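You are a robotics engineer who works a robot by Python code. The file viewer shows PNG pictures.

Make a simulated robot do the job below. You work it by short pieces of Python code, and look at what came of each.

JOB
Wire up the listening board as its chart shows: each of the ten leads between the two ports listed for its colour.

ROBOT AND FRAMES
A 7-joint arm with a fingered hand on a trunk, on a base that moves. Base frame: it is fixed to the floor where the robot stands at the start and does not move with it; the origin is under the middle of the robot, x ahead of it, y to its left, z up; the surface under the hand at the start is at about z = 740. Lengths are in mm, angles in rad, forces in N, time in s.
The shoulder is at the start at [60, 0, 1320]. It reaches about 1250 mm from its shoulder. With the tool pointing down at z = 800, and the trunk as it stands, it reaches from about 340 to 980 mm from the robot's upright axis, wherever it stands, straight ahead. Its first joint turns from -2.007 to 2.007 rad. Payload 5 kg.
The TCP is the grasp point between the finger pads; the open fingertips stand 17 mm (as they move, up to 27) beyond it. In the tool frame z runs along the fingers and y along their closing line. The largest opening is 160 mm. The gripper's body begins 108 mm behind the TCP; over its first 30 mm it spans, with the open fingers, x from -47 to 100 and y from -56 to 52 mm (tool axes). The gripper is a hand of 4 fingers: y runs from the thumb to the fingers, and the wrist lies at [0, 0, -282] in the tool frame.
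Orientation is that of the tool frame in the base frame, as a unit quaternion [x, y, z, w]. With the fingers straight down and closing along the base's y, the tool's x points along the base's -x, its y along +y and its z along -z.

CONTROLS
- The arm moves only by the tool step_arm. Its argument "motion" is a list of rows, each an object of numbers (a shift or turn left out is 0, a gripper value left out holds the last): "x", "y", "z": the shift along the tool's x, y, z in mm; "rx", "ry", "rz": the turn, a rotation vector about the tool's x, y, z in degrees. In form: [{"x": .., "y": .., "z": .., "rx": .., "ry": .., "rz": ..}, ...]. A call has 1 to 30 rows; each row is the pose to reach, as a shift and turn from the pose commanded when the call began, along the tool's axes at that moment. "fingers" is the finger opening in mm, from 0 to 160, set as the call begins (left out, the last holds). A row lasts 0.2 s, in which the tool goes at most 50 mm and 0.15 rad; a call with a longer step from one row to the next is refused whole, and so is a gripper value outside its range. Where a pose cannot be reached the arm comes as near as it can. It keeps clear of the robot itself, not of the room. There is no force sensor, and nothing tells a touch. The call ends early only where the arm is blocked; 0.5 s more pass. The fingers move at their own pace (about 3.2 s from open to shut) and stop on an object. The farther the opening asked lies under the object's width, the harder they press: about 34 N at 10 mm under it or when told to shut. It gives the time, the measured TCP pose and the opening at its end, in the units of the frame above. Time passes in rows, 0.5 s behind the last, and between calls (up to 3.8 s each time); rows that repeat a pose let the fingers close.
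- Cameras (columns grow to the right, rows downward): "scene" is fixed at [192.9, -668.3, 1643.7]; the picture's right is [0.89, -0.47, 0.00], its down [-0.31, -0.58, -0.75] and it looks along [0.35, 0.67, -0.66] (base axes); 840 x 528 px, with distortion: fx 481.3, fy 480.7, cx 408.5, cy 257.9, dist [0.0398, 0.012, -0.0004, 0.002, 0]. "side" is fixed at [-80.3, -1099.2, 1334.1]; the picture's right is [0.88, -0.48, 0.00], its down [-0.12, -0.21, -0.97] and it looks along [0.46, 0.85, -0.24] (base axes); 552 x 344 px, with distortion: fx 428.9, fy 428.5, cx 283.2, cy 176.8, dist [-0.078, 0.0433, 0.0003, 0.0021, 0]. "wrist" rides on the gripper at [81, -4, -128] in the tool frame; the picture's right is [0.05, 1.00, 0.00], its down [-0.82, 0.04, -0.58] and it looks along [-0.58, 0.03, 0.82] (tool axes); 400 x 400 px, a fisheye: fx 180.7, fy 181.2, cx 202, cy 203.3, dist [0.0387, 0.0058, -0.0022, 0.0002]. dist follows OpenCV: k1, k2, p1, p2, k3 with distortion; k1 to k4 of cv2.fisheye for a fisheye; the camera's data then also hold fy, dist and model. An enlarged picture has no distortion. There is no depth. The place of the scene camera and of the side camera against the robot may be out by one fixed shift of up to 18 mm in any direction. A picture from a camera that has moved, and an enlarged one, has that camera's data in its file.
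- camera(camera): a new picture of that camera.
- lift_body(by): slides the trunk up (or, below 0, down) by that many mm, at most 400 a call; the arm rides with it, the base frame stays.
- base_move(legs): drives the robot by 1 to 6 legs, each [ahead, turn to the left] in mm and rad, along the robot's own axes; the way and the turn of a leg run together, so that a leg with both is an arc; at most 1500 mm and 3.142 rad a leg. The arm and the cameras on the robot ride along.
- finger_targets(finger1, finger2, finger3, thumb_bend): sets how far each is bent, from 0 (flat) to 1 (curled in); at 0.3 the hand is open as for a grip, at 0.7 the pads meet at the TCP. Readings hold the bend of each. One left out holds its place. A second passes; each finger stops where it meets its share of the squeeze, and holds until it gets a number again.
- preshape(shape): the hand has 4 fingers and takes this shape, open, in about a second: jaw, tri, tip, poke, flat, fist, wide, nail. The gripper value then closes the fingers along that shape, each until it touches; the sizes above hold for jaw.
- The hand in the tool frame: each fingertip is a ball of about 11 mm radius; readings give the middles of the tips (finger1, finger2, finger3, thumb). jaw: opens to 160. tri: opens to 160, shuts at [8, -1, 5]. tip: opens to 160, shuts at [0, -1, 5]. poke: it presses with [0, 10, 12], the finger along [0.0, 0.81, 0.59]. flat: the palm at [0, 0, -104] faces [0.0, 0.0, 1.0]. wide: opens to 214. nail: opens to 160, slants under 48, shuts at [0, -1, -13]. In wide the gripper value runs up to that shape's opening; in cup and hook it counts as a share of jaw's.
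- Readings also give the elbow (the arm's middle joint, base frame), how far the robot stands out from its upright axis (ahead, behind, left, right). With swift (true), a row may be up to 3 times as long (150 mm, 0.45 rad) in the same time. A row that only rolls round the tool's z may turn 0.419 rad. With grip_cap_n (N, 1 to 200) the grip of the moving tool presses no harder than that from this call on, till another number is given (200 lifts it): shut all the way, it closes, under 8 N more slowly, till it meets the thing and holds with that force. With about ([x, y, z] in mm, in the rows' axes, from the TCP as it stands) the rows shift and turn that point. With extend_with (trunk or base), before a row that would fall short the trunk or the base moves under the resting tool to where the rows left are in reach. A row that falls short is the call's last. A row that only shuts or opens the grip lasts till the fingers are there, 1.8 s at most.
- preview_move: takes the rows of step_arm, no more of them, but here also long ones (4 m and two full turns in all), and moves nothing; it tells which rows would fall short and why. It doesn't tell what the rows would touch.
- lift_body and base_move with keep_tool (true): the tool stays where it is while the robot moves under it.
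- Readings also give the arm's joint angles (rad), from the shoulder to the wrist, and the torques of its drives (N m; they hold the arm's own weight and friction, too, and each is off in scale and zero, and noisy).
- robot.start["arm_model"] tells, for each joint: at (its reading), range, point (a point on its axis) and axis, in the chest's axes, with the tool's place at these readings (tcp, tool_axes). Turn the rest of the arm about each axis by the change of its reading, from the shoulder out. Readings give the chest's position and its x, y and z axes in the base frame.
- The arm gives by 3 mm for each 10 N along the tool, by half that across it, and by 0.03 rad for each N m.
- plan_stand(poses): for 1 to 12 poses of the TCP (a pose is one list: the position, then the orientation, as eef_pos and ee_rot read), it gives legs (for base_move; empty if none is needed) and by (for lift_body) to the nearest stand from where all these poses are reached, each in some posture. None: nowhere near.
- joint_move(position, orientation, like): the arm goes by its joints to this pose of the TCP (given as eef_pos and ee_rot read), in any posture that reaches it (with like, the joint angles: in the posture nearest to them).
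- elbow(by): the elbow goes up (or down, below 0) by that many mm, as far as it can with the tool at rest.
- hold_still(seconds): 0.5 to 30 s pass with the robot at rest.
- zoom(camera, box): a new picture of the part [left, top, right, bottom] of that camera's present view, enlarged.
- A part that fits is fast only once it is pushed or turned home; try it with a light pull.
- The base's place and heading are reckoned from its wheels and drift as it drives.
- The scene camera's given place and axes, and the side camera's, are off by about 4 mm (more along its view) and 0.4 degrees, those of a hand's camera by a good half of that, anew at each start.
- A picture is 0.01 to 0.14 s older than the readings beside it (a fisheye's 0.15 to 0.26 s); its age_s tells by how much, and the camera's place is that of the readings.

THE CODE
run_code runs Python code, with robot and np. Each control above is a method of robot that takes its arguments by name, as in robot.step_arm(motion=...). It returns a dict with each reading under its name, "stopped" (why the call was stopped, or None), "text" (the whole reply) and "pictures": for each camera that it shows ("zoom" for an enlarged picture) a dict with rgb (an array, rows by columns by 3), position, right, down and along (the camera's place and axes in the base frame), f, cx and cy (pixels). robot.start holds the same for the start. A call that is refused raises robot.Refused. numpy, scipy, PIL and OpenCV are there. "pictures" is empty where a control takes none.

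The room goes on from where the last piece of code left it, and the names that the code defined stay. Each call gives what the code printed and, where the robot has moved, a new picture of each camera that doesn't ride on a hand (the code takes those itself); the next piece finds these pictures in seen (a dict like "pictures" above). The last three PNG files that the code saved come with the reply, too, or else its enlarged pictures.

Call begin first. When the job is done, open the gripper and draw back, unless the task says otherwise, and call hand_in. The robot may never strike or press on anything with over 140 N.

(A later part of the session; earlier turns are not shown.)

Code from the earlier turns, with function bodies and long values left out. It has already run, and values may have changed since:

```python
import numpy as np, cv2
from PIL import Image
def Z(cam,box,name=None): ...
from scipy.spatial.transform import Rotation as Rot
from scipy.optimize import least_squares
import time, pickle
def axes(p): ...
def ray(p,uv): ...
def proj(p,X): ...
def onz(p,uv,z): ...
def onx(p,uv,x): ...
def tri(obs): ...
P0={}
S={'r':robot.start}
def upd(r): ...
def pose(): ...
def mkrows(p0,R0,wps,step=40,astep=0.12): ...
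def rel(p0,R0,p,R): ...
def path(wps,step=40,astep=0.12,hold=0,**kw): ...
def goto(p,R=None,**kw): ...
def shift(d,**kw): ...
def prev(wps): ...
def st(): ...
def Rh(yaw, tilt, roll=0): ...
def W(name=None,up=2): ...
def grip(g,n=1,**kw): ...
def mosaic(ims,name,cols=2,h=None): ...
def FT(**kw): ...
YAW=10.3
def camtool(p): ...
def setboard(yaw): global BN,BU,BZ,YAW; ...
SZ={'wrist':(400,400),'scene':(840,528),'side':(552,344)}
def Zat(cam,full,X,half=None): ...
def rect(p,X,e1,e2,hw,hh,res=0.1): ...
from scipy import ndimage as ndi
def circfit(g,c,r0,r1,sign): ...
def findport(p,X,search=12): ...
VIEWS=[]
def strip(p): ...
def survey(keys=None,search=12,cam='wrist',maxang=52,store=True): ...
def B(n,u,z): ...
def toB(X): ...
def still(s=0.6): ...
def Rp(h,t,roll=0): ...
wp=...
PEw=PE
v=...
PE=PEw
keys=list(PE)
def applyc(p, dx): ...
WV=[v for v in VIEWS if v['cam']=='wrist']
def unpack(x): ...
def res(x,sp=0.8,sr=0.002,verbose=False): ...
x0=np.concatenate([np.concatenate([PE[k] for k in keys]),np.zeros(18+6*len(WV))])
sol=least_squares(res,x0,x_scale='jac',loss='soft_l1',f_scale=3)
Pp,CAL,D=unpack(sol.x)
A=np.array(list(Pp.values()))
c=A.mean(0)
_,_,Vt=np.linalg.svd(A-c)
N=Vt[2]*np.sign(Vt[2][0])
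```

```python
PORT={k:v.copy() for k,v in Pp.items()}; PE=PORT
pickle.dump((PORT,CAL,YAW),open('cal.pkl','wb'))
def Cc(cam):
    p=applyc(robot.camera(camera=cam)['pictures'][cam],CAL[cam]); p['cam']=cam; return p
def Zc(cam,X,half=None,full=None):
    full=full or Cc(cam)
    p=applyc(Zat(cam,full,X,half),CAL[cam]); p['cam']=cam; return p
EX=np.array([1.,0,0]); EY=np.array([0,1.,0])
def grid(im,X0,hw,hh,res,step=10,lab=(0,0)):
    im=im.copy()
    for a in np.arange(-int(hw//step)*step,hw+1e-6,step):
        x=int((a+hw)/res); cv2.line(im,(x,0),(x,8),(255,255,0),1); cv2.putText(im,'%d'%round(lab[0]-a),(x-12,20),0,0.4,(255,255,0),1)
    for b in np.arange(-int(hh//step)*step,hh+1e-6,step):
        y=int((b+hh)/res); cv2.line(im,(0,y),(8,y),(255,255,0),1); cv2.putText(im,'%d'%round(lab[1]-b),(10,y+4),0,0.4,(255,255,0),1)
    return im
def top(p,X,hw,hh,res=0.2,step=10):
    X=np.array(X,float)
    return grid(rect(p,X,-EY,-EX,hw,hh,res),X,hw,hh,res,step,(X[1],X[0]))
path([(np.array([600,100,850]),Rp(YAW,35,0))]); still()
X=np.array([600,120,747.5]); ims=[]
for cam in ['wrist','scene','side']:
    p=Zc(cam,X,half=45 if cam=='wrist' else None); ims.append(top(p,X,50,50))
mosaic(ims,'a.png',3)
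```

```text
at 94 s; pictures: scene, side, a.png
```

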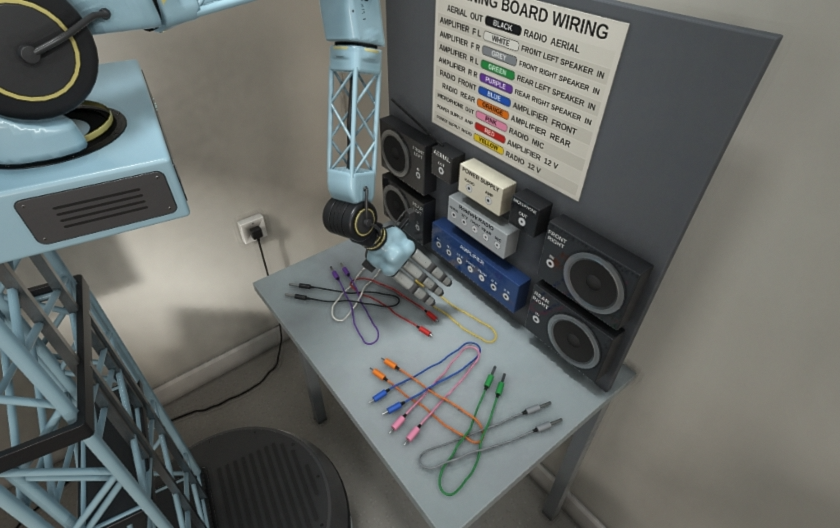

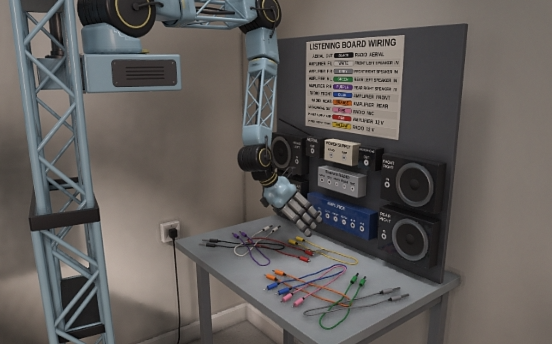

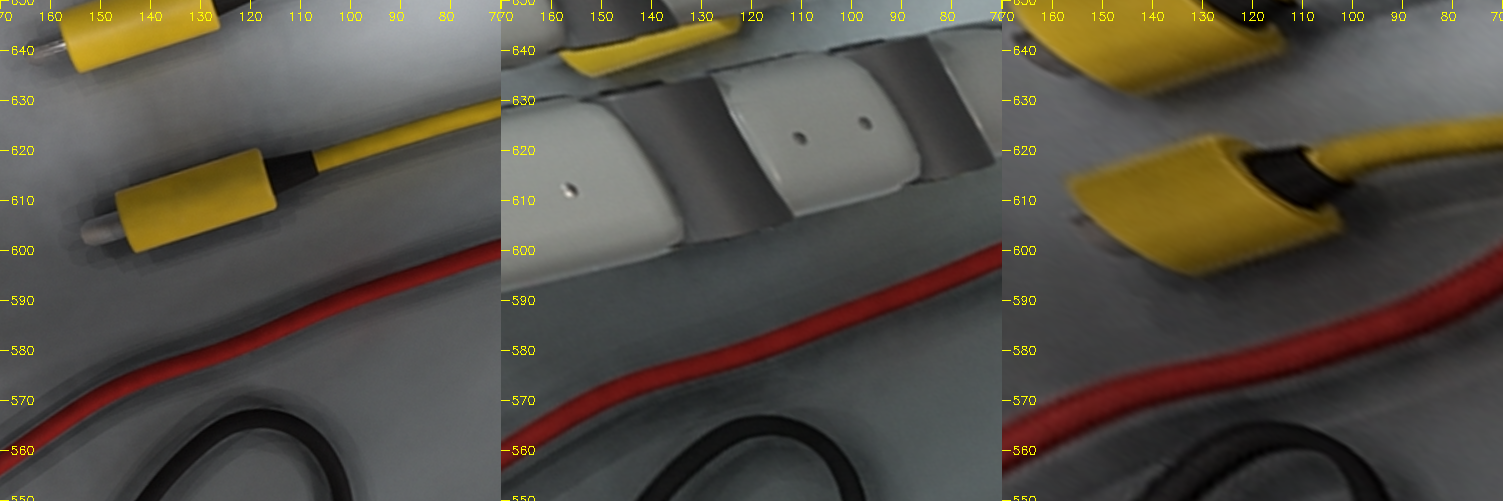

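```python
RB,LB=6.5,30.
PIN={'yellow':(2.75,9.),'red':(2.75,9.),'blue':(1.75,14.),'orange':(1.75,14.),'pink':(1.75,14.),'black':(3.17,30.),'white':(3.17,30.),'grey':(3.17,30.),'green':(3.17,30.),'purple':(3.17,30.)}
def unit(v): v=np.asarray(v,float); return v/np.linalg.norm(v)
def silh(F,a,C,col,dims=None):
    # silhouette samples: 3D point, outward direction, tag
    RB_,LB_,rp,lp=dims if dims is not None else (RB,LB,*PIN[col])
    v=C-F; va=v@a; vp=v-va*a; D=np.linalg.norm(vp); e1=vp/D; e2=np.cross(a,e1); out=[]
    def side(r,ss,tag):
        c=r/D; s_=np.sqrt(1-c*c)
        for sg in (-1,1):
            n=e1*c+sg*e2*s_
            for s in ss: out.append((F+a*s+n*r,n,tag))
    side(RB_,np.linspace(-LB_+1.5,-1.5,14),0)
    for s,sg in ((0,1),(-LB_,-1)):
        vis=(va-s)*sg>0
        for th in np.radians(np.linspace(-70,70,11)):
            n=e1*np.cos(th)*(-1 if vis else 1)+e2*np.sin(th)
            X=F+a*s+n*(RB_-0.2); t=np.cross(a,n); m=np.cross(t,C-X); m=unit(m)
            if m@(a*sg+n*0.3)<0 and not vis: m=-m
            if vis and m@n<0: m=-m
            out.append((X,m,1))
    side(rp,np.linspace(1.5,lp-rp-0.3,10),2)
    T=F+a*(lp-rp); vv=unit(C-T); f1=unit(a-vv*(a@vv)); f2=np.cross(vv,f1)
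    for th in np.radians(np.linspace(-60,60,7)):
        n=f1*np.cos(th)+f2*np.sin(th); out.append((T+n*rp,n,3))
    return np.array([o[0] for o in out]),np.array([o[1] for o in out]),np.array([o[2] for o in out])
def hitcaps(C,X,A,Bp,r):
    # do the segments X->C pass within r of the segment A-Bp (sampled)
    d=C-X; L=np.linalg.norm(d,axis=1); d=d/L[:,None]; h=np.zeros(len(X),bool)
    for t in np.linspace(0,1,max(1,int(np.linalg.norm(Bp-A)/2)+1)):
        Q=A+(Bp-A)*t; s=np.clip(((Q-X)*d).sum(1),0,L); h|=(np.linalg.norm(X+d*s[:,None]-Q,axis=1)<r)
    return h
def hitcyl(C,X,F,a,s0,s1,r):
    d=C-X; d=d/np.linalg.norm(d,axis=1)[:,None]; h=np.zeros(len(X),bool)
    for t in np.arange(0.8,50,0.7):
        Q=X+d*t-F; s=Q@a; h|=(s>s0)&(s<s1)&(np.linalg.norm(Q-s[:,None]*a,axis=1)<r)
    return h
def visible(p,F,a,col,occ,dims=None):
    C=p['position']; X,Nn,tag=silh(F,a,C,col,dims); rp,lp=PIN[col] if dims is None else dims[2:]
    ok=np.ones(len(X),bool)
    ok&=~((tag>=2)&hitcyl(C,X,F,a,-LB-0.5,0.6,RB+0.6))
    ok&=~((tag<=1)&(hitcyl(C,X,F,a,1.0,lp,rp+0.6)|hitcyl(C,X,F,a,-LB-40,-LB-1,3.9)))
    for A,Bp,r in occ: ok&=~hitcaps(C,X,A,Bp,r)
    ok&=~((X@BN>PORT['aF']@BN-0.8)&(X[:,2]>800))
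    uv=proj(p,X); H,Wd=p['rgb'].shape[:2]; ok&=(uv[:,0]>4)&(uv[:,1]>4)&(uv[:,0]<Wd-4)&(uv[:,1]<H-4)
    return ok
def lab(p):
    if 'lab' not in p:
        L=cv2.cvtColor(cv2.GaussianBlur(p['rgb'],(0,0),0.8).astype(np.float32)/255,cv2.COLOR_RGB2Lab); p['lab']=L
    return p['lab']
CHROM=['yellow','red','blue','orange','pink','green','purple']
def axisof(h,e): return np.array([np.cos(e)*np.cos(h),np.cos(e)*np.sin(h),np.sin(e)])
def fitplug(ps,F,a,col,occ=(),ranges=(3,2,1.2,0.8,0.6),flat=None,freedims=False,shiftsig=0.8,prior=None):
    F=np.array(F,float); a=unit(a); nw=[i for i,p in enumerate(ps) if p.get('cam')=='wrist' and not p.get('loc')] if len(ps)>1 else []
    x=np.concatenate([F,[np.arctan2(a[1],a[0]),np.arcsin(a[2])],[RB,LB,*PIN[col]],np.zeros(3*len(nw))]); xi=x.copy()
    def cam(i,x):
        if i in nw:
            j=nw.index(i); q=dict(ps[i]); q['position']=q['position']+x[9+3*j:12+3*j]; return q
        return ps[i]
    for rg in ranges:
        F=x[:3]; a=axisof(x[3],x[4]); meas=[]
        for i in range(len(ps)):
            lab(ps[i]); p=cam(i,x); X,Nn,tag=silh(F,a,p['position'],col,x[5:9]); ok=visible(p,F,a,col,occ,x[5:9])
            uv=proj(p,X); n2=proj(p,X+0.1*Nn)-uv; n2/=np.linalg.norm(n2,axis=1)[:,None]
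            sc=p['f']/((F-p['position'])@p['along']); t=np.arange(-rg*sc-3,rg*sc+3.01,0.25)
            xs=uv[:,0,None]+n2[:,0,None]*t; ys=uv[:,1,None]+n2[:,1,None]*t
            V=np.stack([ndi.map_coordinates(p['lab'][...,c],[ys,xs],order=1,mode='nearest') for c in range(3)],-1)
            G=ndi.gaussian_filter1d(V,3,axis=1,order=1)*4
            wl=np.where((tag<=1)&(col in CHROM),0.25,1.0)[:,None]; wc=np.where((tag>=2),0.3,1.0)[:,None]
            g=np.sqrt((G[...,0]*wl)**2+(G[...,1]*wc)**2+(G[...,2]*wc)**2)
            gw=g*np.exp(-0.5*(t/(rg*sc))**2); gw[:,:8]=0; gw[:,-8:]=0
            k=gw.argmax(1); ii=np.arange(len(k))
            for _ in range(6):
                k=np.clip(k+(g[ii,np.minimum(k+1,len(t)-1)]>g[ii,k]).astype(int)-(g[ii,k-1]>g[ii,k]).astype(int),1,len(t)-2)
            gs=g[ii,k]; ok&=gs>0.9
            wgt=np.clip(gs/3,0.3,1)*ok*(1.0 if p.get('cam')=='wrist' else 0.7)
            meas.append((uv+n2*t[k][:,None],n2,wgt,sc,tag))
        def rs(x):
            a=axisof(x[3],x[4]); r=[]
            for i,(m,n2,wgt,sc,tag) in enumerate(meas):
                p=cam(i,x); X,_,_=silh(x[:3],a,p['position'],col,x[5:9]); r.append(((proj(p,X)-m)*n2).sum(1)/sc*wgt/0.15)
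            r.append(x[9:]/shiftsig); r.append((x[5:9]-xi[5:9])/(np.array([2,2,2,5]) if freedims else 0.002))
            r.append((x[:3]-xi[:3])/15); r.append((x[3:5]-xi[3:5])/0.4)
            if flat is not None: r.append([(x[2]-flat)/0.1,x[4]/0.003])
            return np.concatenate(r)
        s=least_squares(rs,x,loss='cauchy',f_scale=max(1.0,rg*1.5),max_nfev=15,x_scale=np.r_[1,1,1,.05,.05,np.ones(len(x)-5)]); x=s.x
    F=x[:3]; a=axisof(x[3],x[4]); r=rs(x); n=len(meas[0][0]); q=[]
    for i,m in enumerate(meas):
        e=np.abs(r[i*n:(i+1)*n])*0.15/np.maximum(m[2],1e-6); u=m[2]>0
        q.append('%d/%d'%((e[u]<0.3).sum(),u.sum()))
    return dict(F=F,a=a,h=np.degrees(x[3]),e=np.degrees(x[4]),dims=x[5:9],sh=x[9:],q=q,ps=[cam(i,x) for i in range(len(ps))],col=col,occ=occ,tip=F+a*x[8])
def overlay(p,fit,half=40,size=420,extra=(),ctr=None):
    F,a,col=fit['F'],fit['a'],fit['col']; c=F-a*(LB-PIN[col][1])/2 if ctr is None else ctr
    sc=p['f']/((c-p['position'])@p['along']); k=size/(2*half*sc); u0=proj(p,c)-half*sc
    M=np.array([[k,0,-u0[0]*k],[0,k,-u0[1]*k]]); im=cv2.warpAffine(p['rgb'],M,(size,size),flags=cv2.INTER_CUBIC)
    im=(255*(im/255.)**0.7).astype(np.uint8)
    X,_,tag=silh(F,a,p['position'],col,fit.get('dims')); ok=visible(p,F,a,col,fit.get('occ',()),fit.get('dims')); uv=(proj(p,X)-u0)*k
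    for (u,v),o in zip(uv,ok): cv2.circle(im,(int(u*16),int(v*16)),(22 if o else 10),(0,255,255) if o else (255,0,255),-1,cv2.LINE_AA,4)
    for E in extra:
        u,v=(proj(p,E)-u0)*k; cv2.drawMarker(im,(int(round(u)),int(round(v))),(255,0,0),cv2.MARKER_CROSS,9,1)
    return im
def show(fit,name='a.png',**kw): mosaic([overlay(p,fit,**kw) for p in fit['ps']],name,len(fit['ps']))
def pf(f): print(f['col'],'F',f['F'],'h %.1f e %.1f'%(f['h'],f['e']),'q',f['q'],'sh',f['sh'])
F=np.array([605.5,145,747.5]); a=axisof(np.radians(107),0)
ps=[Zc('wrist',F-a*10),Zc('side',F-a*10)]
t0=time.time(); f=fitplug(ps,F,a,'yellow',freedims=True); pf(f); print(f['dims'],time.time()-t0); show(f)
F=np.array([641.5,156,747.5]); 
ps=[Zc('wrist',F-a*10),Zc('side',F-a*10)]
f=fitplug(ps,F,a,'yellow',freedims=True); pf(f); print(f['dims']); show(f,'b.png')
```

```text
yellow F [605.75 145.09 746.76] h 107.4 e 0.2 q ['75/75', '53/53'] sh [0.09 0.04 0.41]
[ 6.42 29.8   2.73  9.29] 1.8295559883117676
yellow F [642.44 157.38 746.41] h 106.8 e -0.3 q ['62/69', '52/62'] sh [-0.16  0.13  3.7 ]
[ 6.38 30.1   0.01 10.15]
at 94 s; pictures: a.png, b.png
```

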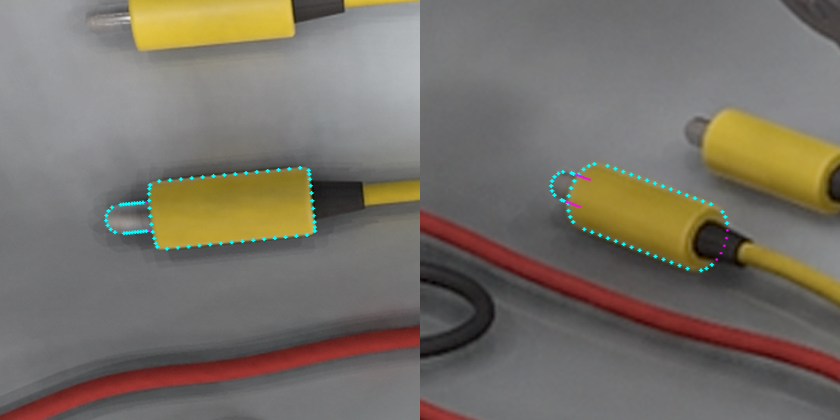

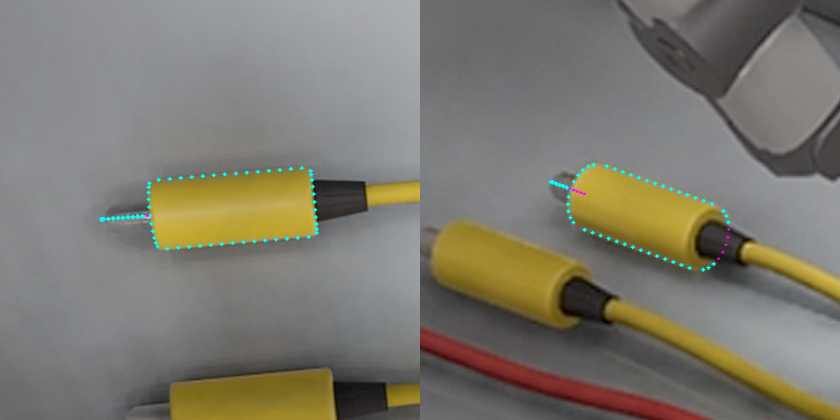

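```python
PIN['yellow']=PIN['red']=(2.75,9.5); ZP=746.6
def ortho(cam='scene',xr=(260,830),yr=(-520,420),res=0.8,z=743.,tiles=(2,3),name='a.png',step=50):
    full=Cc(cam); xs=np.arange(xr[1],xr[0],-res); ys=np.arange(yr[1],yr[0],-res)
    G=np.stack([*np.meshgrid(xs,ys,indexing='ij'),np.full((len(xs),len(ys)),z)],-1); out=np.zeros(G.shape,np.uint8)
    w,h=SZ[cam]
    for ii in np.array_split(np.arange(len(xs)),tiles[0]):
        for jj in np.array_split(np.arange(len(ys)),tiles[1]):
            g=G[ii[0]:ii[-1]+1,jj[0]:jj[-1]+1]; uv=proj(full,g[::10,::10].reshape(-1,3))
            lo=np.clip(uv.min(0)-6,0,[w-20,h-20]); hi=np.clip(uv.max(0)+6,20,[w,h])
            p=applyc(Z(cam,[lo[0],lo[1],hi[0],hi[1]]),CAL[cam]); uv=proj(p,g.reshape(-1,3)).reshape(g.shape[0],g.shape[1],2).astype(np.float32)
            out[ii[0]:ii[-1]+1,jj[0]:jj[-1]+1]=cv2.remap(p['rgb'],uv[...,0],uv[...,1],cv2.INTER_LINEAR)
    for x in range(int(np.ceil(xr[0]/step)*step),int(xr[1])+1,step):
        v=int((xr[1]-x)/res); cv2.putText(out,str(x),(2,v+4),0,0.4,(255,255,0),1)
        for y in range(int(np.ceil(yr[0]/step)*step),int(yr[1])+1,step): cv2.drawMarker(out,(int((yr[1]-y)/res),v),(255,255,0),cv2.MARKER_CROSS,5,1)
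    for y in range(int(np.ceil(yr[0]/step)*step),int(yr[1])+1,step): cv2.putText(out,str(y),(int((yr[1]-y)/res)-14,12),0,0.4,(255,255,0),1)
    if name: Image.fromarray(out).save(name)
    return out
path([(np.array([520,200,980]),Rp(YAW,25,0)),(np.array([500,220,1050]),Rp(YAW,20,0))]); still()
ortho()
ims=[]
p=Zc('wrist',np.array([470,200,743]),half=34); ims.append(top(p,[470,200,743],80,80,0.25,20))
p=Zc('scene',np.array([470,200,743])); ims.append(top(p,[470,200,743],80,80,0.25,20))
mosaic(ims,'b.png')
ims=[]
for X in ([430,-170,743],[480,-320,743]):
    p=Zc('scene',np.array(X)); ims.append(top(p,X,80,80,0.25,20))
mosaic(ims,'c.png')
```

```text
at 97 s; pictures: scene, side, a.png, b.png, c.png
```

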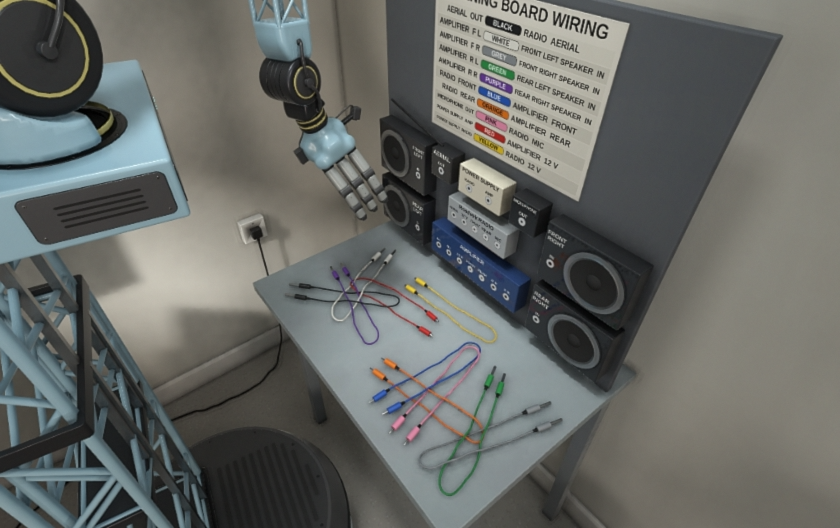

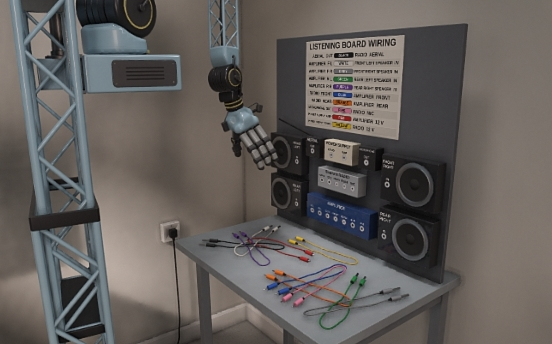

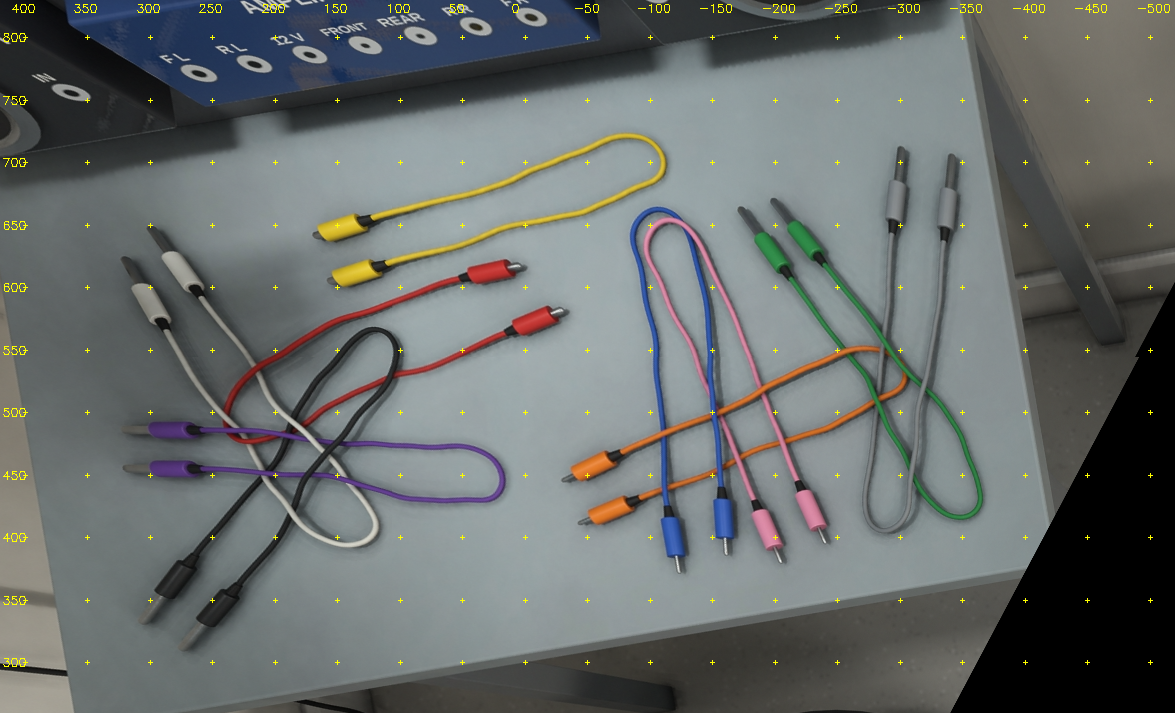

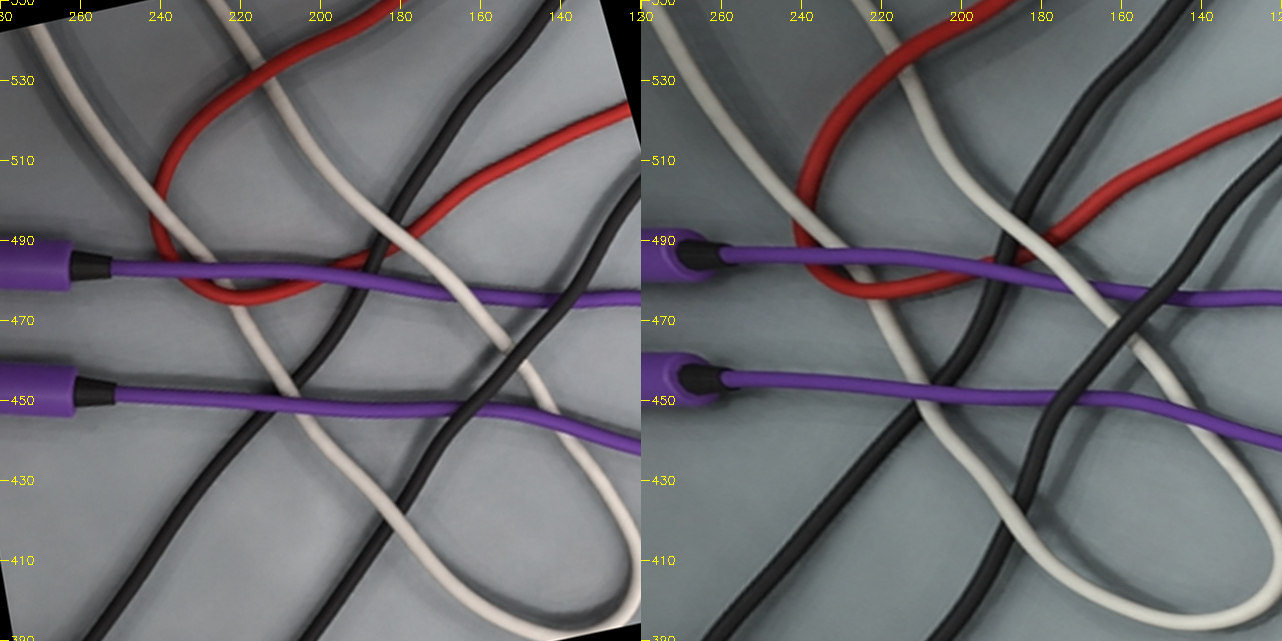

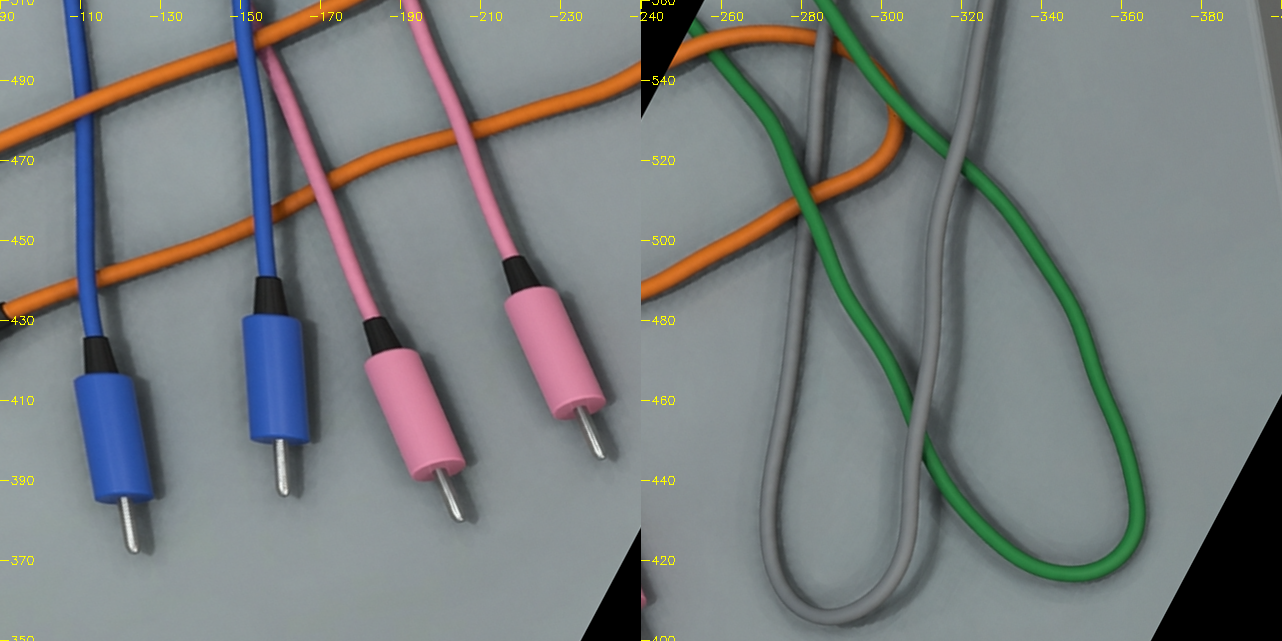

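```python
# camera in the tool frame
cs=[];Rs=[]
for v in WV:
    q=applyc(v['full'],CAL['wrist']); pe,Re=v['eef']; cs.append(Re.inv().apply(q['position']-pe)); Rs.append(Re.inv()*Rot.from_matrix(axes(q).T))
CT=np.mean(cs,0); CR=Rot.concatenate(Rs).mean(); print(CT,np.std(cs,0),np.std([(CR.inv()*r).as_rotvec() for r in Rs],0)*1000)
def handfrom(p):
    R=Rot.from_matrix(axes(p).T)*CR.inv(); return p['position']-R.apply(CT),R
S['cmd']=pose()
def sync(g=0.5):
    p,R=S['cmd']; pe,Re=pose(); ph,Rh_=handfrom(Cc('wrist')); pm=(pe+ph)/2; rm=((R.inv()*Re).as_rotvec()+(R.inv()*Rh_).as_rotvec())/2
    S['cmd']=(p+g*(pm-p),R*Rot.from_rotvec(g*rm)); return pm-p,np.degrees(rm)
def path(wps,step=40,astep=0.12,hold=0,**kw):
    p0,R0=S['cmd']
    rows=mkrows(p0,R0,wps,step,astep); rows+=[rows[-1]]*hold
    while rows:
        ch=rows[:30]; rows=rows[30:]
        r=upd(robot.step_arm(motion=[rel(p0,R0,p,R) for p,R in ch],**kw))
        p0,R0=ch[-1]; S['cmd']=(p0,R0); pe,Re=pose()
        if r.get('stopped') or np.linalg.norm(pe-p0)>10 or (Re.inv()*R0).magnitude()>0.06:
            print('SHORT',pe-p0,r['text'][:600]); S['cmd']=pose(); raise RuntimeError('short')
    return r
def prev(wps):
    p0,R0=S['cmd']
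    return robot.preview_move(motion=[rel(p0,R0,np.array(p,float),R) for p,R in wps])['text'].split('\n')[0]
def go(wps,**kw):
    t=prev(wps)
    if not t.startswith('every'): raise RuntimeError(t)
    return path(wps,**kw)
def shift(d,**kw):
    p,R=S['cmd']; return path([(p+np.array(d,float),R)],**kw)
PO=np.array([0,-1.5,5.]); PR=Rot.from_euler('x',3.3,degrees=True)
def tool(P,h,t=45,roll=0):
    R=Rp(h,t,roll)*PR.inv(); return np.array(P,float)-R.apply(PO),R
def pinch(): p,R=S['cmd']; return p+R.apply(PO)
def hd(h): return axisof(np.radians(h),0)
upd(robot.preshape(shape='tip')); grip(30,1); grip(30,3)
for _ in range(4): FT(finger3=1.0)
st()
F=np.array([579.,-25,ZP]); f=fitplug([Zc('scene',F),Zc('side',F)],F,hd(-72),'red',flat=ZP,ranges=(5,3,2,1,0.6)); pf(f); show(f,'b.png')
G=f['F']-f['a']*22
go([tool([540,60,900],-30,30),tool(G+[0,0,100],f['h']),tool(G+[0,0,35],f['h'])]); still(); print(sync()); st()
w=Cc('wrist'); p=Zc('wrist',G,half=45)
f1=fitplug([p],f['F'],f['a'],'red',flat=ZP); pf(f1)
ph,Rh_=handfrom(p); im=overlay(p,f1,half=50,size=600)
def drawtips(im,p,c,half,size):
    ph,Rh_=handfrom(p); sc=p['f']/((c-p['position'])@p['along']); k=size/(2*half*sc); u0=proj(p,c)-half*sc
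    for i in (1,3):
        T=ph+Rh_.apply(S['r']['fingertips'][i]); v=unit(T-p['position']); e1=unit(np.cross(v,[0.3,0.2,1])); e2=np.cross(v,e1)
        for th in np.linspace(0,6.28,40):
            u=(proj(p,T+11*(e1*np.cos(th)+e2*np.sin(th)))-u0)*k; cv2.circle(im,(int(u[0]),int(u[1])),1,(255,0,0),-1)
    return im
im=drawtips(im,p,f1['F']-f1['a']*(LB-9.5)/2,50,600)
mosaic([im,Zc('side',G+[0,0,30])['rgb']],'a.png',2,h=600)
```

```text
[  81.16   -4.76 -124.45] [1.22 0.73 0.6 ] [1.49 1.88 1.04]
t 106.8 p [497.8, 220.5, 1050.5] gap 142.1 bend [0.01, 0.62, 0.97, 0.63] tips [[29.9, 125.0, -15.3], [0.4, 26.6, 7.3], [-30.3, -25.7, -45.7], [-0.1, -27.8, 3.7]] q [-0.649, 0.857, -0.115, 2.396, 0.127, -0.433, 1.866] elbow [387.5, 241.7, 1775.3]
red F [576.34 -25.07 746.61] h -73.4 e 1.1 q ['36/72', '37/72'] sh []
(array([0.38, 3.76, 1.99]), array([-0.09,  0.14,  0.1 ]))
t 111.2 p [567.9, 3.9, 786.8] gap 142.0 bend [0.01, 0.62, 1.0, 0.63] tips [[29.9, 125.0, -15.3], [0.4, 26.6, 7.3], [-30.5, -25.6, -53.0], [-0.1, -27.8, 3.7]] q [-0.648, 1.576, -0.248, 1.674, 2.007, -0.52, 1.503] elbow [460.0, 295.0, 1436.7]
red F [579.03 -26.91 738.76] h -66.8 e 0.0 q ['55/68'] sh []
at 111 s; pictures: scene, side, b.png, a.png
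```

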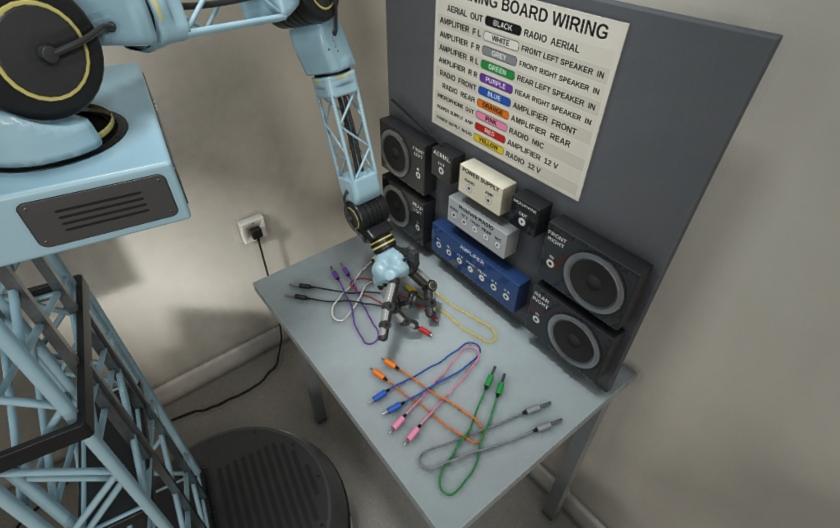

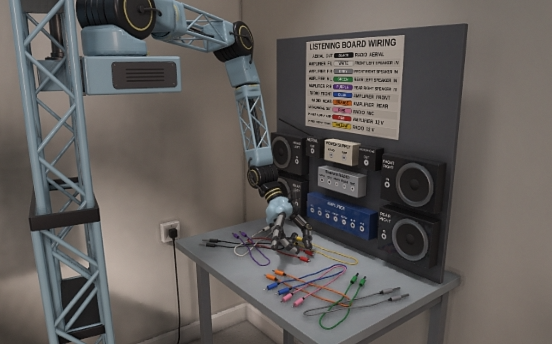

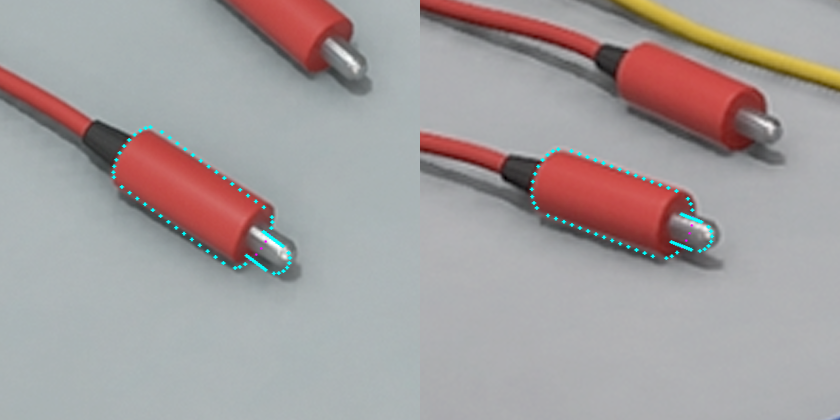

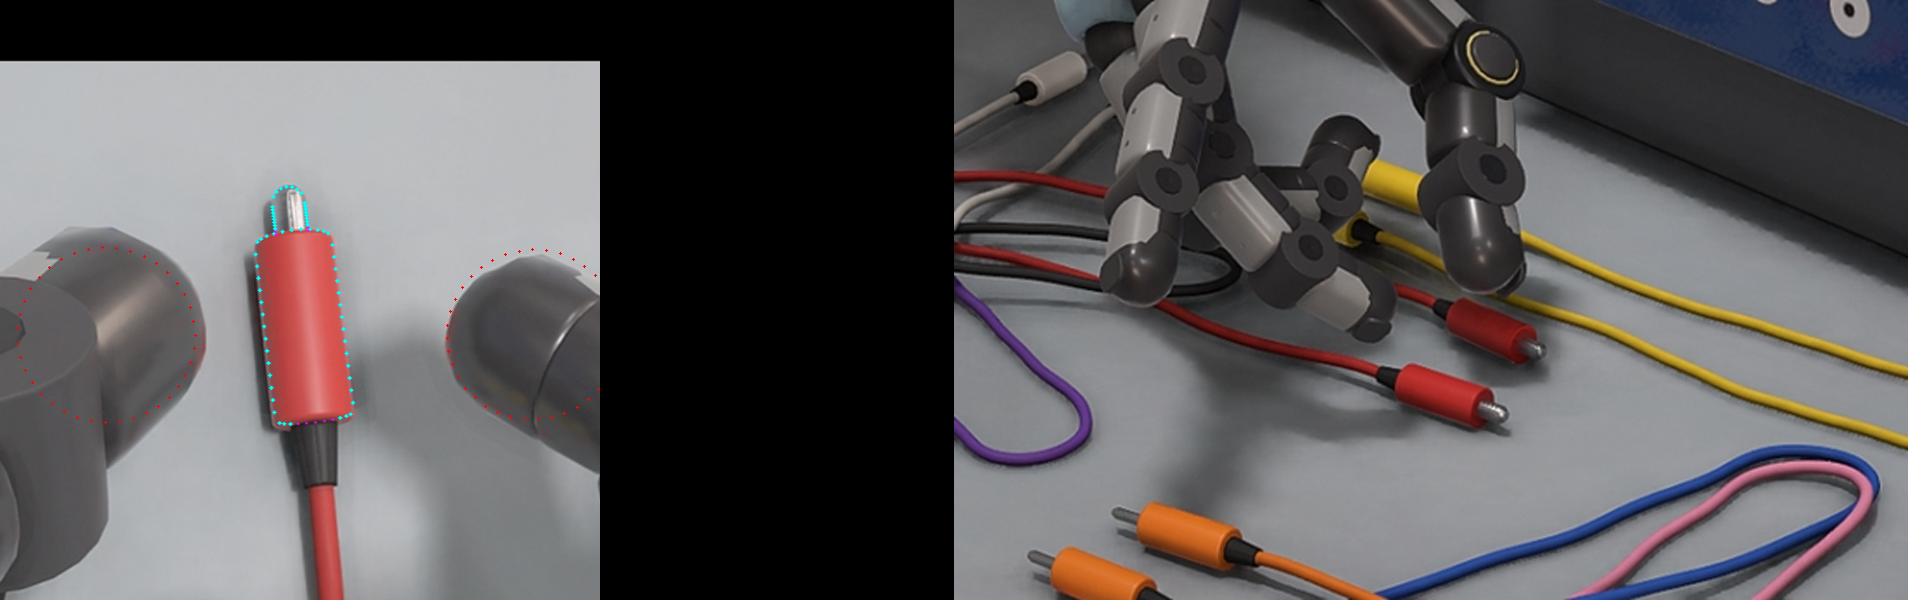

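```python
def nrm(v): return v/np.linalg.norm(v,axis=-1,keepdims=True)
def silhV(F,a,C,dims):
    RB_,LB_,rp,lp=dims; F=F[:,None,:]; a=a[:,None,:]
    v=C-F; va=(v*a).sum(-1,keepdims=True); vp=v-va*a; D=np.linalg.norm(vp,axis=-1,keepdims=True); e1=vp/D; e2=np.cross(a,e1); Xs=[];Ns=[];tags=[]
    def side(r,ss,tag):
        c=r/D; s_=np.sqrt(1-c*c)
        for sg in (-1,1):
            n=e1*c+sg*e2*s_; X=F+a*ss[None,:,None]+n*r; Xs.append(X); Ns.append(np.broadcast_to(n,X.shape)); tags.extend([tag]*len(ss))
    side(RB_,np.linspace(-LB_+1.5,-1.5,14),0)
    th=np.radians(np.linspace(-70,70,11))[None,:,None]
    for s,sg in ((0,1),(-LB_,-1)):
        vis=np.where((va-s)*sg>0,-1.,1.); n=e1*np.cos(th)*vis+e2*np.sin(th); X=F+a*s+n*(RB_-0.2)
        m=nrm(np.cross(np.cross(a,n),C-X)); m=m*np.sign((m*a).sum(-1,keepdims=True)*sg+1e-9); Xs.append(X); Ns.append(m); tags.extend([1]*11)
    side(rp,np.linspace(1.5,lp-rp-0.3,10),2)
    T=F+a*(lp-rp); vv=nrm(C-T); f1=nrm(a-vv*(a*vv).sum(-1,keepdims=True)); f2=np.cross(vv,f1); th=np.radians(np.linspace(-60,60,7))[None,:,None]
    n=f1*np.cos(th)+f2*np.sin(th); Xs.append(T+n*rp); Ns.append(n); tags.extend([3]*7)
    return np.concatenate(Xs,1),np.concatenate(Ns,1),np.array(tags)
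def silh(F,a,C,col,dims=None):
    X,Nn,t=silhV(np.asarray(F)[None],np.asarray(a)[None],C,dims if dims is not None else (RB,LB,*PIN[col])); return X[0],Nn[0],t
def axV(h,e): return np.stack([np.cos(e)*np.cos(h),np.cos(e)*np.sin(h),np.sin(e)],-1)
HUE={'red':(195,45,45),'yellow':(215,180,35),'blue':(40,80,180),'orange':(220,115,35),'pink':(225,130,170),'green':(40,135,65),'purple':(110,55,160)}
def feat(p,col):
    # channel 0: log brightness; channel 1: how much like the barrel's colour
    if p.get('fcol')!=col:
        I=cv2.GaussianBlur(p['rgb'].astype(np.float32),(0,0),0.7); L=np.log(I.mean(2)+12)
        if col in HUE:
            c=np.array(HUE[col],float); c=c/c.sum()-1/3; ch=(I+4)/(I+4).sum(2,keepdims=True)-1/3
            al=ch@c/(c@c); per=np.linalg.norm(ch-al[...,None]*c,axis=2)/np.linalg.norm(c); m=np.clip((al-0.7*per),0,0.8)/0.8
            m=m*np.clip((I.max(2)-25)/20,0,1)
        else: m=np.zeros_like(L)
        p['feat']=np.stack([L,m],-1).astype(np.float32); p['fcol']=col
    return p['feat']
def edgeval(dL,dm,tag,col):
    e=np.abs(dL)
    if col in HUE: return np.where(tag<=1,np.maximum(-dm,0)*1.0,e*0.7)
    return e
def coarse(ps,F,a,col,occ,sig,flat,seed=0,shs=None):
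    rng=np.random.default_rng(seed); dims=(RB,LB,*PIN[col]); c0=F-a*15
    x=np.r_[c0,np.arctan2(a[1],a[0]),np.arcsin(a[2])]; sg=np.array([sig[0]]*3+[np.radians(sig[1])]*2)
    if flat is not None: x[2]=flat; x[4]=0; sg[2]=0; sg[4]=0
    x0=x.copy(); s0=sg.copy()
    for it,bl in enumerate([1.2,1.0,0.8,0.6,0.5,0.4,0.3,0.3]):
        M=1500 if it==0 else 400; xs=x+rng.normal(size=(M,5))*sg; xs[0]=x; aa=axV(xs[:,3],xs[:,4]); FF=xs[:,:3]+aa*15; sc_=np.zeros(M)
        for p in ps:
            ok=visible(p,FF[0],aa[0],col,occ); sc=p['f']/((F-p['position'])@p['along'])
            Fb=cv2.GaussianBlur(feat(p,col),(0,0),max(0.6,bl*sc*0.6))
            X,Nn,tag=silhV(FF,aa,p['position'],dims); X=X[:,ok];Nn=Nn[:,ok];tag=tag[ok]
            if ok.sum()==0: continue
            def samp(Y):
                uv=proj(p,Y.reshape(-1,3)).astype(np.float32).reshape(M,-1,2); return cv2.remap(Fb,uv[...,0],uv[...,1],cv2.INTER_LINEAR,borderMode=cv2.BORDER_REPLICATE)
            d=samp(X+Nn*max(bl,0.45))-samp(X-Nn*max(bl,0.45)); e=edgeval(d[...,0],d[...,1],tag[None],col)
            sc_+=np.tanh(e/(0.6 if col in HUE else 0.3)).sum(1)
        sc_-=0.5*(((xs-x0)/np.maximum(s0,1e-6))**2).sum(1)
        el=xs[np.argsort(-sc_)[:12]]; x=el[:4].mean(0) if it>1 else el[0]; sg=np.where(s0>0,np.maximum(np.sqrt(((el-x)**2).mean(0))*1.1,np.array([.5,.5,.5,.025,.025])*bl),0)
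    a=axV(x[3],x[4]); return x[:3]+a*15,a
def fitplug(ps,F,a,col,occ=(),ranges=(1.5,1.0,0.7,0.5),flat=None,freedims=False,shiftsig=0.8,sig=(3,6),pinch_c=None):
    F=np.array(F,float); a=unit(a)
    if sig: F,a=coarse(ps,F,a,col,occ,sig,flat)
    nw=[i for i,p in enumerate(ps) if p.get('cam')=='wrist' and not p.get('loc')] if (len(ps)>1 or flat is not None) else []
    x=np.concatenate([F,[np.arctan2(a[1],a[0]),np.arcsin(a[2])],[RB,LB,*PIN[col]],np.zeros(3*len(nw))]); xi=x.copy()
    def cam(i,x):
        if i in nw:
            j=nw.index(i); q=dict(ps[i]); q['position']=q['position']+x[9+3*j:12+3*j]; return q
        return ps[i]
    for p in ps: feat(p,col)
    for rg in ranges:
        F=x[:3]; a=axisof(x[3],x[4]); meas=[]
        for i in range(len(ps)):
            p=cam(i,x); X,Nn,tag=silh(F,a,p['position'],col,x[5:9]); ok=visible(p,F,a,col,occ,x[5:9])
            uv=proj(p,X); n2=nrm(proj(p,X+0.1*Nn)-uv)
            sc=p['f']/((F-p['position'])@p['along']); t=np.arange(-rg*sc*1.3-3,rg*sc*1.3+3.01,0.25)
            xs=uv[:,0,None]+n2[:,0,None]*t; ys=uv[:,1,None]+n2[:,1,None]*t
            V=np.stack([ndi.map_coordinates(p['feat'][...,c],[ys,xs],order=1,mode='nearest') for c in range(2)],-1)
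            V[...,0]=np.exp(V[...,0]); V[...,0]/=V[...,0].mean(1,keepdims=True)
            G=ndi.gaussian_filter1d(V,3,axis=1,order=1)*4; g=edgeval(G[...,0],G[...,1],tag[:,None],col)
            gw=g*np.exp(-0.5*(t/(rg*sc))**2); gw[:,:8]=0; gw[:,-8:]=0
            k=gw.argmax(1); ii=np.arange(len(k))
            for _ in range(6):
                k=np.clip(k+(g[ii,np.minimum(k+1,len(t)-1)]>g[ii,k]).astype(int)-(g[ii,k-1]>g[ii,k]).astype(int),1,len(t)-2)
            gs=g[ii,k]; ok&=gs>0.015
            wgt=np.clip(gs/0.07,0.3,1)*ok*(1.0 if p.get('cam')=='wrist' else 0.7)
            meas.append((uv+n2*t[k][:,None],n2,wgt,sc,tag))
        def er(x):
            a=axisof(x[3],x[4]); r=[]
            for i,(m,n2,wgt,sc,tag) in enumerate(meas):
                p=cam(i,x); X,_,_=silh(x[:3],a,p['position'],col,x[5:9]); r.append(((proj(p,X)-m)*n2).sum(1)/sc)
            return np.concatenate(r)
        def pr(x):
            r=[x[9:]/shiftsig,(x[5:9]-xi[5:9])/(np.array([1,1,0.5,3]) if freedims else 0.002),(x[:3]-xi[:3])/5,(x[3:5]-xi[3:5])/0.2]
            if flat is not None: r.append([(x[2]-flat)/0.1,x[4]/0.003])
            return np.concatenate(r)
        w0=np.concatenate([m[2] for m in meas])
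        for it in range(4):
            e=er(x); wt=w0/np.sqrt(1+(e/(0.35*rg))**2)**2/0.35
            fn=lambda y: np.concatenate([er(y)*wt,pr(y)]); r0=fn(x); J=np.stack([(fn(x+np.eye(len(x))[j]*1e-4)-r0)/1e-4 for j in range(len(x))],1)
            x=x-np.linalg.lstsq(J,r0,rcond=None)[0]
    F=x[:3]; a=axisof(x[3],x[4]); e=np.abs(er(x)).reshape(len(ps),-1); q=['%d/%d'%((e[i][m[2]>0]<0.3).sum(),(m[2]>0).sum()) for i,m in enumerate(meas)]
    cov=np.linalg.inv(J.T@J)
    return dict(F=F,a=a,h=np.degrees(x[3]),e=np.degrees(x[4]),dims=x[5:9],sh=x[9:],q=q,ps=[cam(i,x) for i in range(len(ps))],col=col,occ=occ,tip=F+a*x[8],sd=np.sqrt(np.diag(cov))[:5]*[1,1,1,57,57])
def pf(f): print(f['col'],'F',f['F'],'h %.1f e %.1f'%(f['h'],f['e']),'q',f['q'],'sh',f['sh'],'sd',f['sd'])
F=np.array([579.,-25,ZP]); t0=time.time()
ps=[Zc('wrist',F-hd(-70)*10),Zc('scene',F),Zc('side',F)]
f=fitplug(ps,F,hd(-72),'red',flat=ZP); pf(f); show(f); print(time.time()-t0)
pf(fitplug(ps,F,hd(-72),'red'))
pf(fitplug(ps[1:],F,hd(-72),'red'))
```

```text
red F [577.97 -24.19 746.6 ] h -67.6 e -0.0 q ['41/68', '44/72', '34/72'] sh [-0.63  0.13  0.14] sd [0.12 0.19 0.09 0.32 0.16]
6.173381090164185
red F [578.19 -23.76 746.03] h -67.5 e 0.1 q ['41/68', '44/72', '40/72'] sh [-0.44  0.71  0.01] sd [0.18 0.28 0.27 0.35 0.6 ]
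red F [578.04 -23.64 746.14] h -68.3 e 0.9 q ['43/72', '38/72'] sh [] sd [0.22 0.29 0.27 0.93 0.93]
at 111 s; pictures: a.png
```

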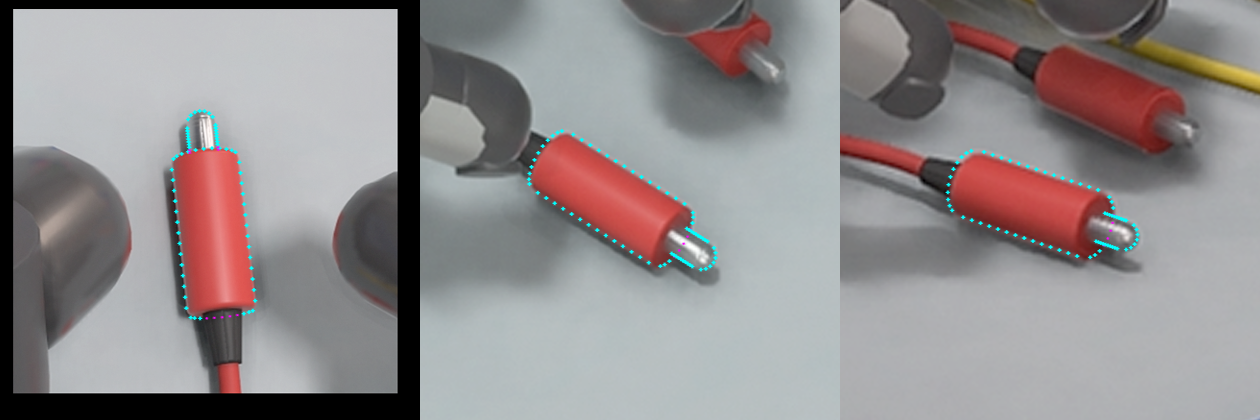

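```python
g=fitplug(ps,f['F'],f['a'],'red',freedims=True,sig=None); pf(g); print(g['dims'])
INIT={'grey':[((685,-299),-2),((681,-340),-3)],'green':[((641,-186),30),((648,-214),36)],'pink':[((393,-197),203),((411,-234),202)],'blue':[((385,-121),186),((400,-160),182)],
'orange':[((451,-40),112),((417,-52),108)],'black':[((355,291),143),((331,256),143)],'purple':[((486,297),90),((455,297),90)],'white':[((601,308),27),((625,284),30)]}
ims=[]
for col in ['green','pink','orange','grey']:
    (xy,h)=INIT[col][0]; F=np.r_[xy,ZP]; q=[Zc('scene',F),Zc('side',F)]
    if col in('green','grey'): PIN[col]=(3.17,26.)
    g=fitplug(q,F,hd(h),col,freedims=True,ranges=(2.5,1.5,1,0.7,0.5)); pf(g); print(g['dims']); ims+=[overlay(p,g,size=330) for p in g['ps']]
mosaic(ims,'a.png',4)
```

```text
red F [578.08 -24.18 746.12] h -66.6 e -1.1 q ['58/66', '56/72', '52/72'] sh [-0.64  0.2  -0.02] sd [0.16 0.28 0.23 0.3  0.55]
[ 6.24 29.92  2.53  9.5 ]
green F [ 638.77 -190.36  745.9 ] h 35.7 e 0.8 q ['68/68', '60/64'] sh [] sd [0.24 0.24 0.25 0.31 0.69]
[ 6.17 29.93  3.14 29.34]
pink F [ 392.17 -200.71  745.3 ] h -157.6 e -1.6 q ['61/76', '65/76'] sh [] sd [0.2  0.21 0.25 0.63 0.94]
[ 6.66 30.13  0.83 12.7 ]
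orange F [450.53 -43.66 745.93] h 113.9 e -1.9 q ['64/68', '58/64'] sh [] sd [0.17 0.26 0.22 0.73 0.8 ]
[ 6.55 29.42  1.73 13.96]
grey F [ 680.58 -301.6   746.53] h -10.8 e 6.1 q ['44/70', '30/70'] sh [] sd [0.37 0.25 0.3  0.9  1.03]
[ 7.43 29.71  3.37 27.16]
at 111 s; pictures: a.png
```

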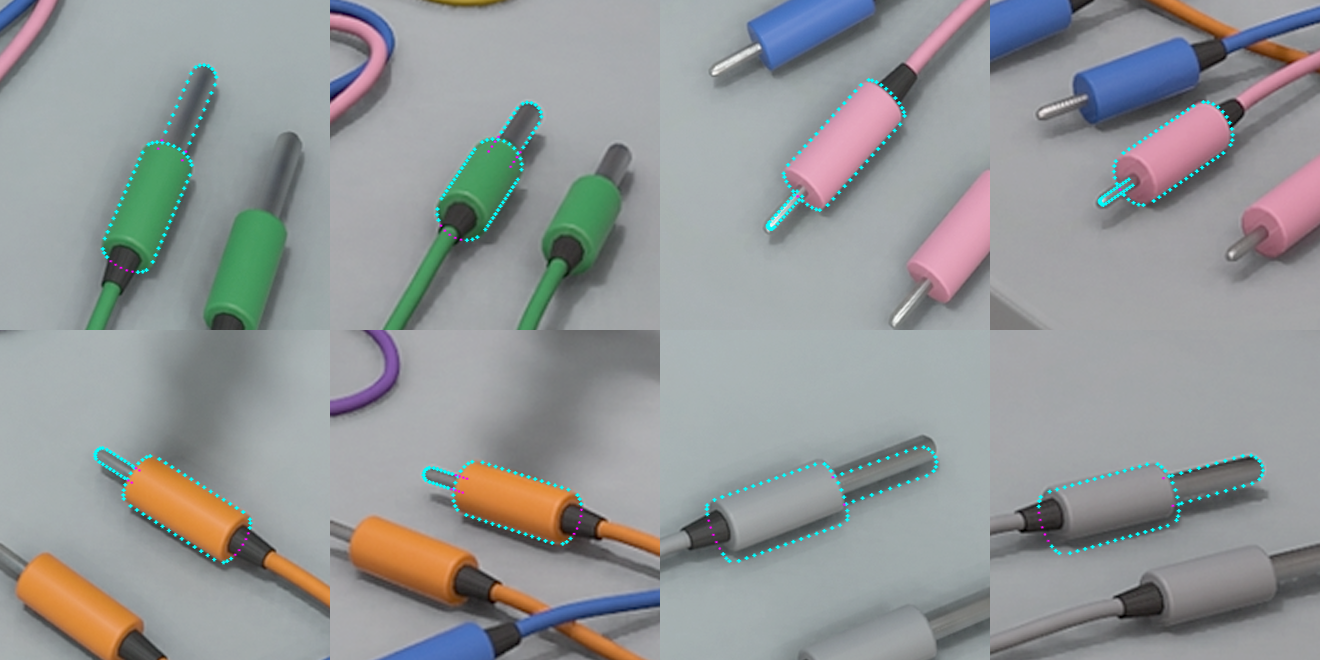

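```python
RB=6.15; ZP=746.05
for c in ('green','grey','black','white','purple'): PIN[c]=(3.15,29.7)
PIN['red']=PIN['yellow']=(2.65,9.5)
f=fitplug(ps,f['F'],f['a'],'red',flat=ZP,sig=None); pf(f)
ph,Rh_=handfrom(f['ps'][0]); print('hand - cmd',ph-S['cmd'][0]); S['cmd']=(ph,S['cmd'][1])
G=f['F']-f['a']*22; G[2]=751.3
go([tool(G+[0,0,10],f['h'])]); go([tool(G+[0,0,1],f['h'])],step=4); still(); st(); print(pose()[0]-S['cmd'][0],handfrom(Cc('wrist'))[0]-S['cmd'][0])
def look(X,name='a.png',half=45,size=480,cams=('wrist','scene','side')):
    ims=[]
    for cam in cams:
        full=Cc(cam); d=np.linalg.norm(X-full['position']); hp=half/d*full['f']*1.1
        p=Zc(cam,X,half=max(hp*SZ[cam][0]/SZ[cam][1],SZ[cam][0]/12),full=full)
        sc=p['f']/((X-p['position'])@p['along']); k=size/(2*half*sc); u0=proj(p,X)-half*sc
        im=cv2.warpAffine(p['rgb'],np.array([[k,0,-u0[0]*k],[0,k,-u0[1]*k]]),(size,size),flags=cv2.INTER_CUBIC); ims.append((255*(im/255.)**0.7).astype(np.uint8))
    if name: mosaic(ims,name,len(ims))
    return ims
look(G);
```

```text
red F [578.28 -24.24 746.08] h -67.3 e -0.0 q ['58/68', '59/72', '51/72'] sh [-0.28  0.28 -0.19] sd [0.11 0.2  0.09 0.31 0.16]
hand - cmd [0.26 1.11 0.76]
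t 113.6 p [568.1, -2.1, 760.0] gap 141.3 bend [0.01, 0.62, 1.0, 0.62] tips [[29.9, 125.0, -15.3], [0.4, 26.6, 7.3], [-30.5, -25.6, -53.0], [0.0, -26.8, 4.6]] q [-0.733, 1.656, -0.318, 1.665, 1.899, -0.431, 1.616] elbow [438.9, 319.6, 1399.4]
[ 0.83 -0.99  4.11] [ 1.98 -1.25  2.  ]
at 114 s; pictures: scene, side, a.png
```

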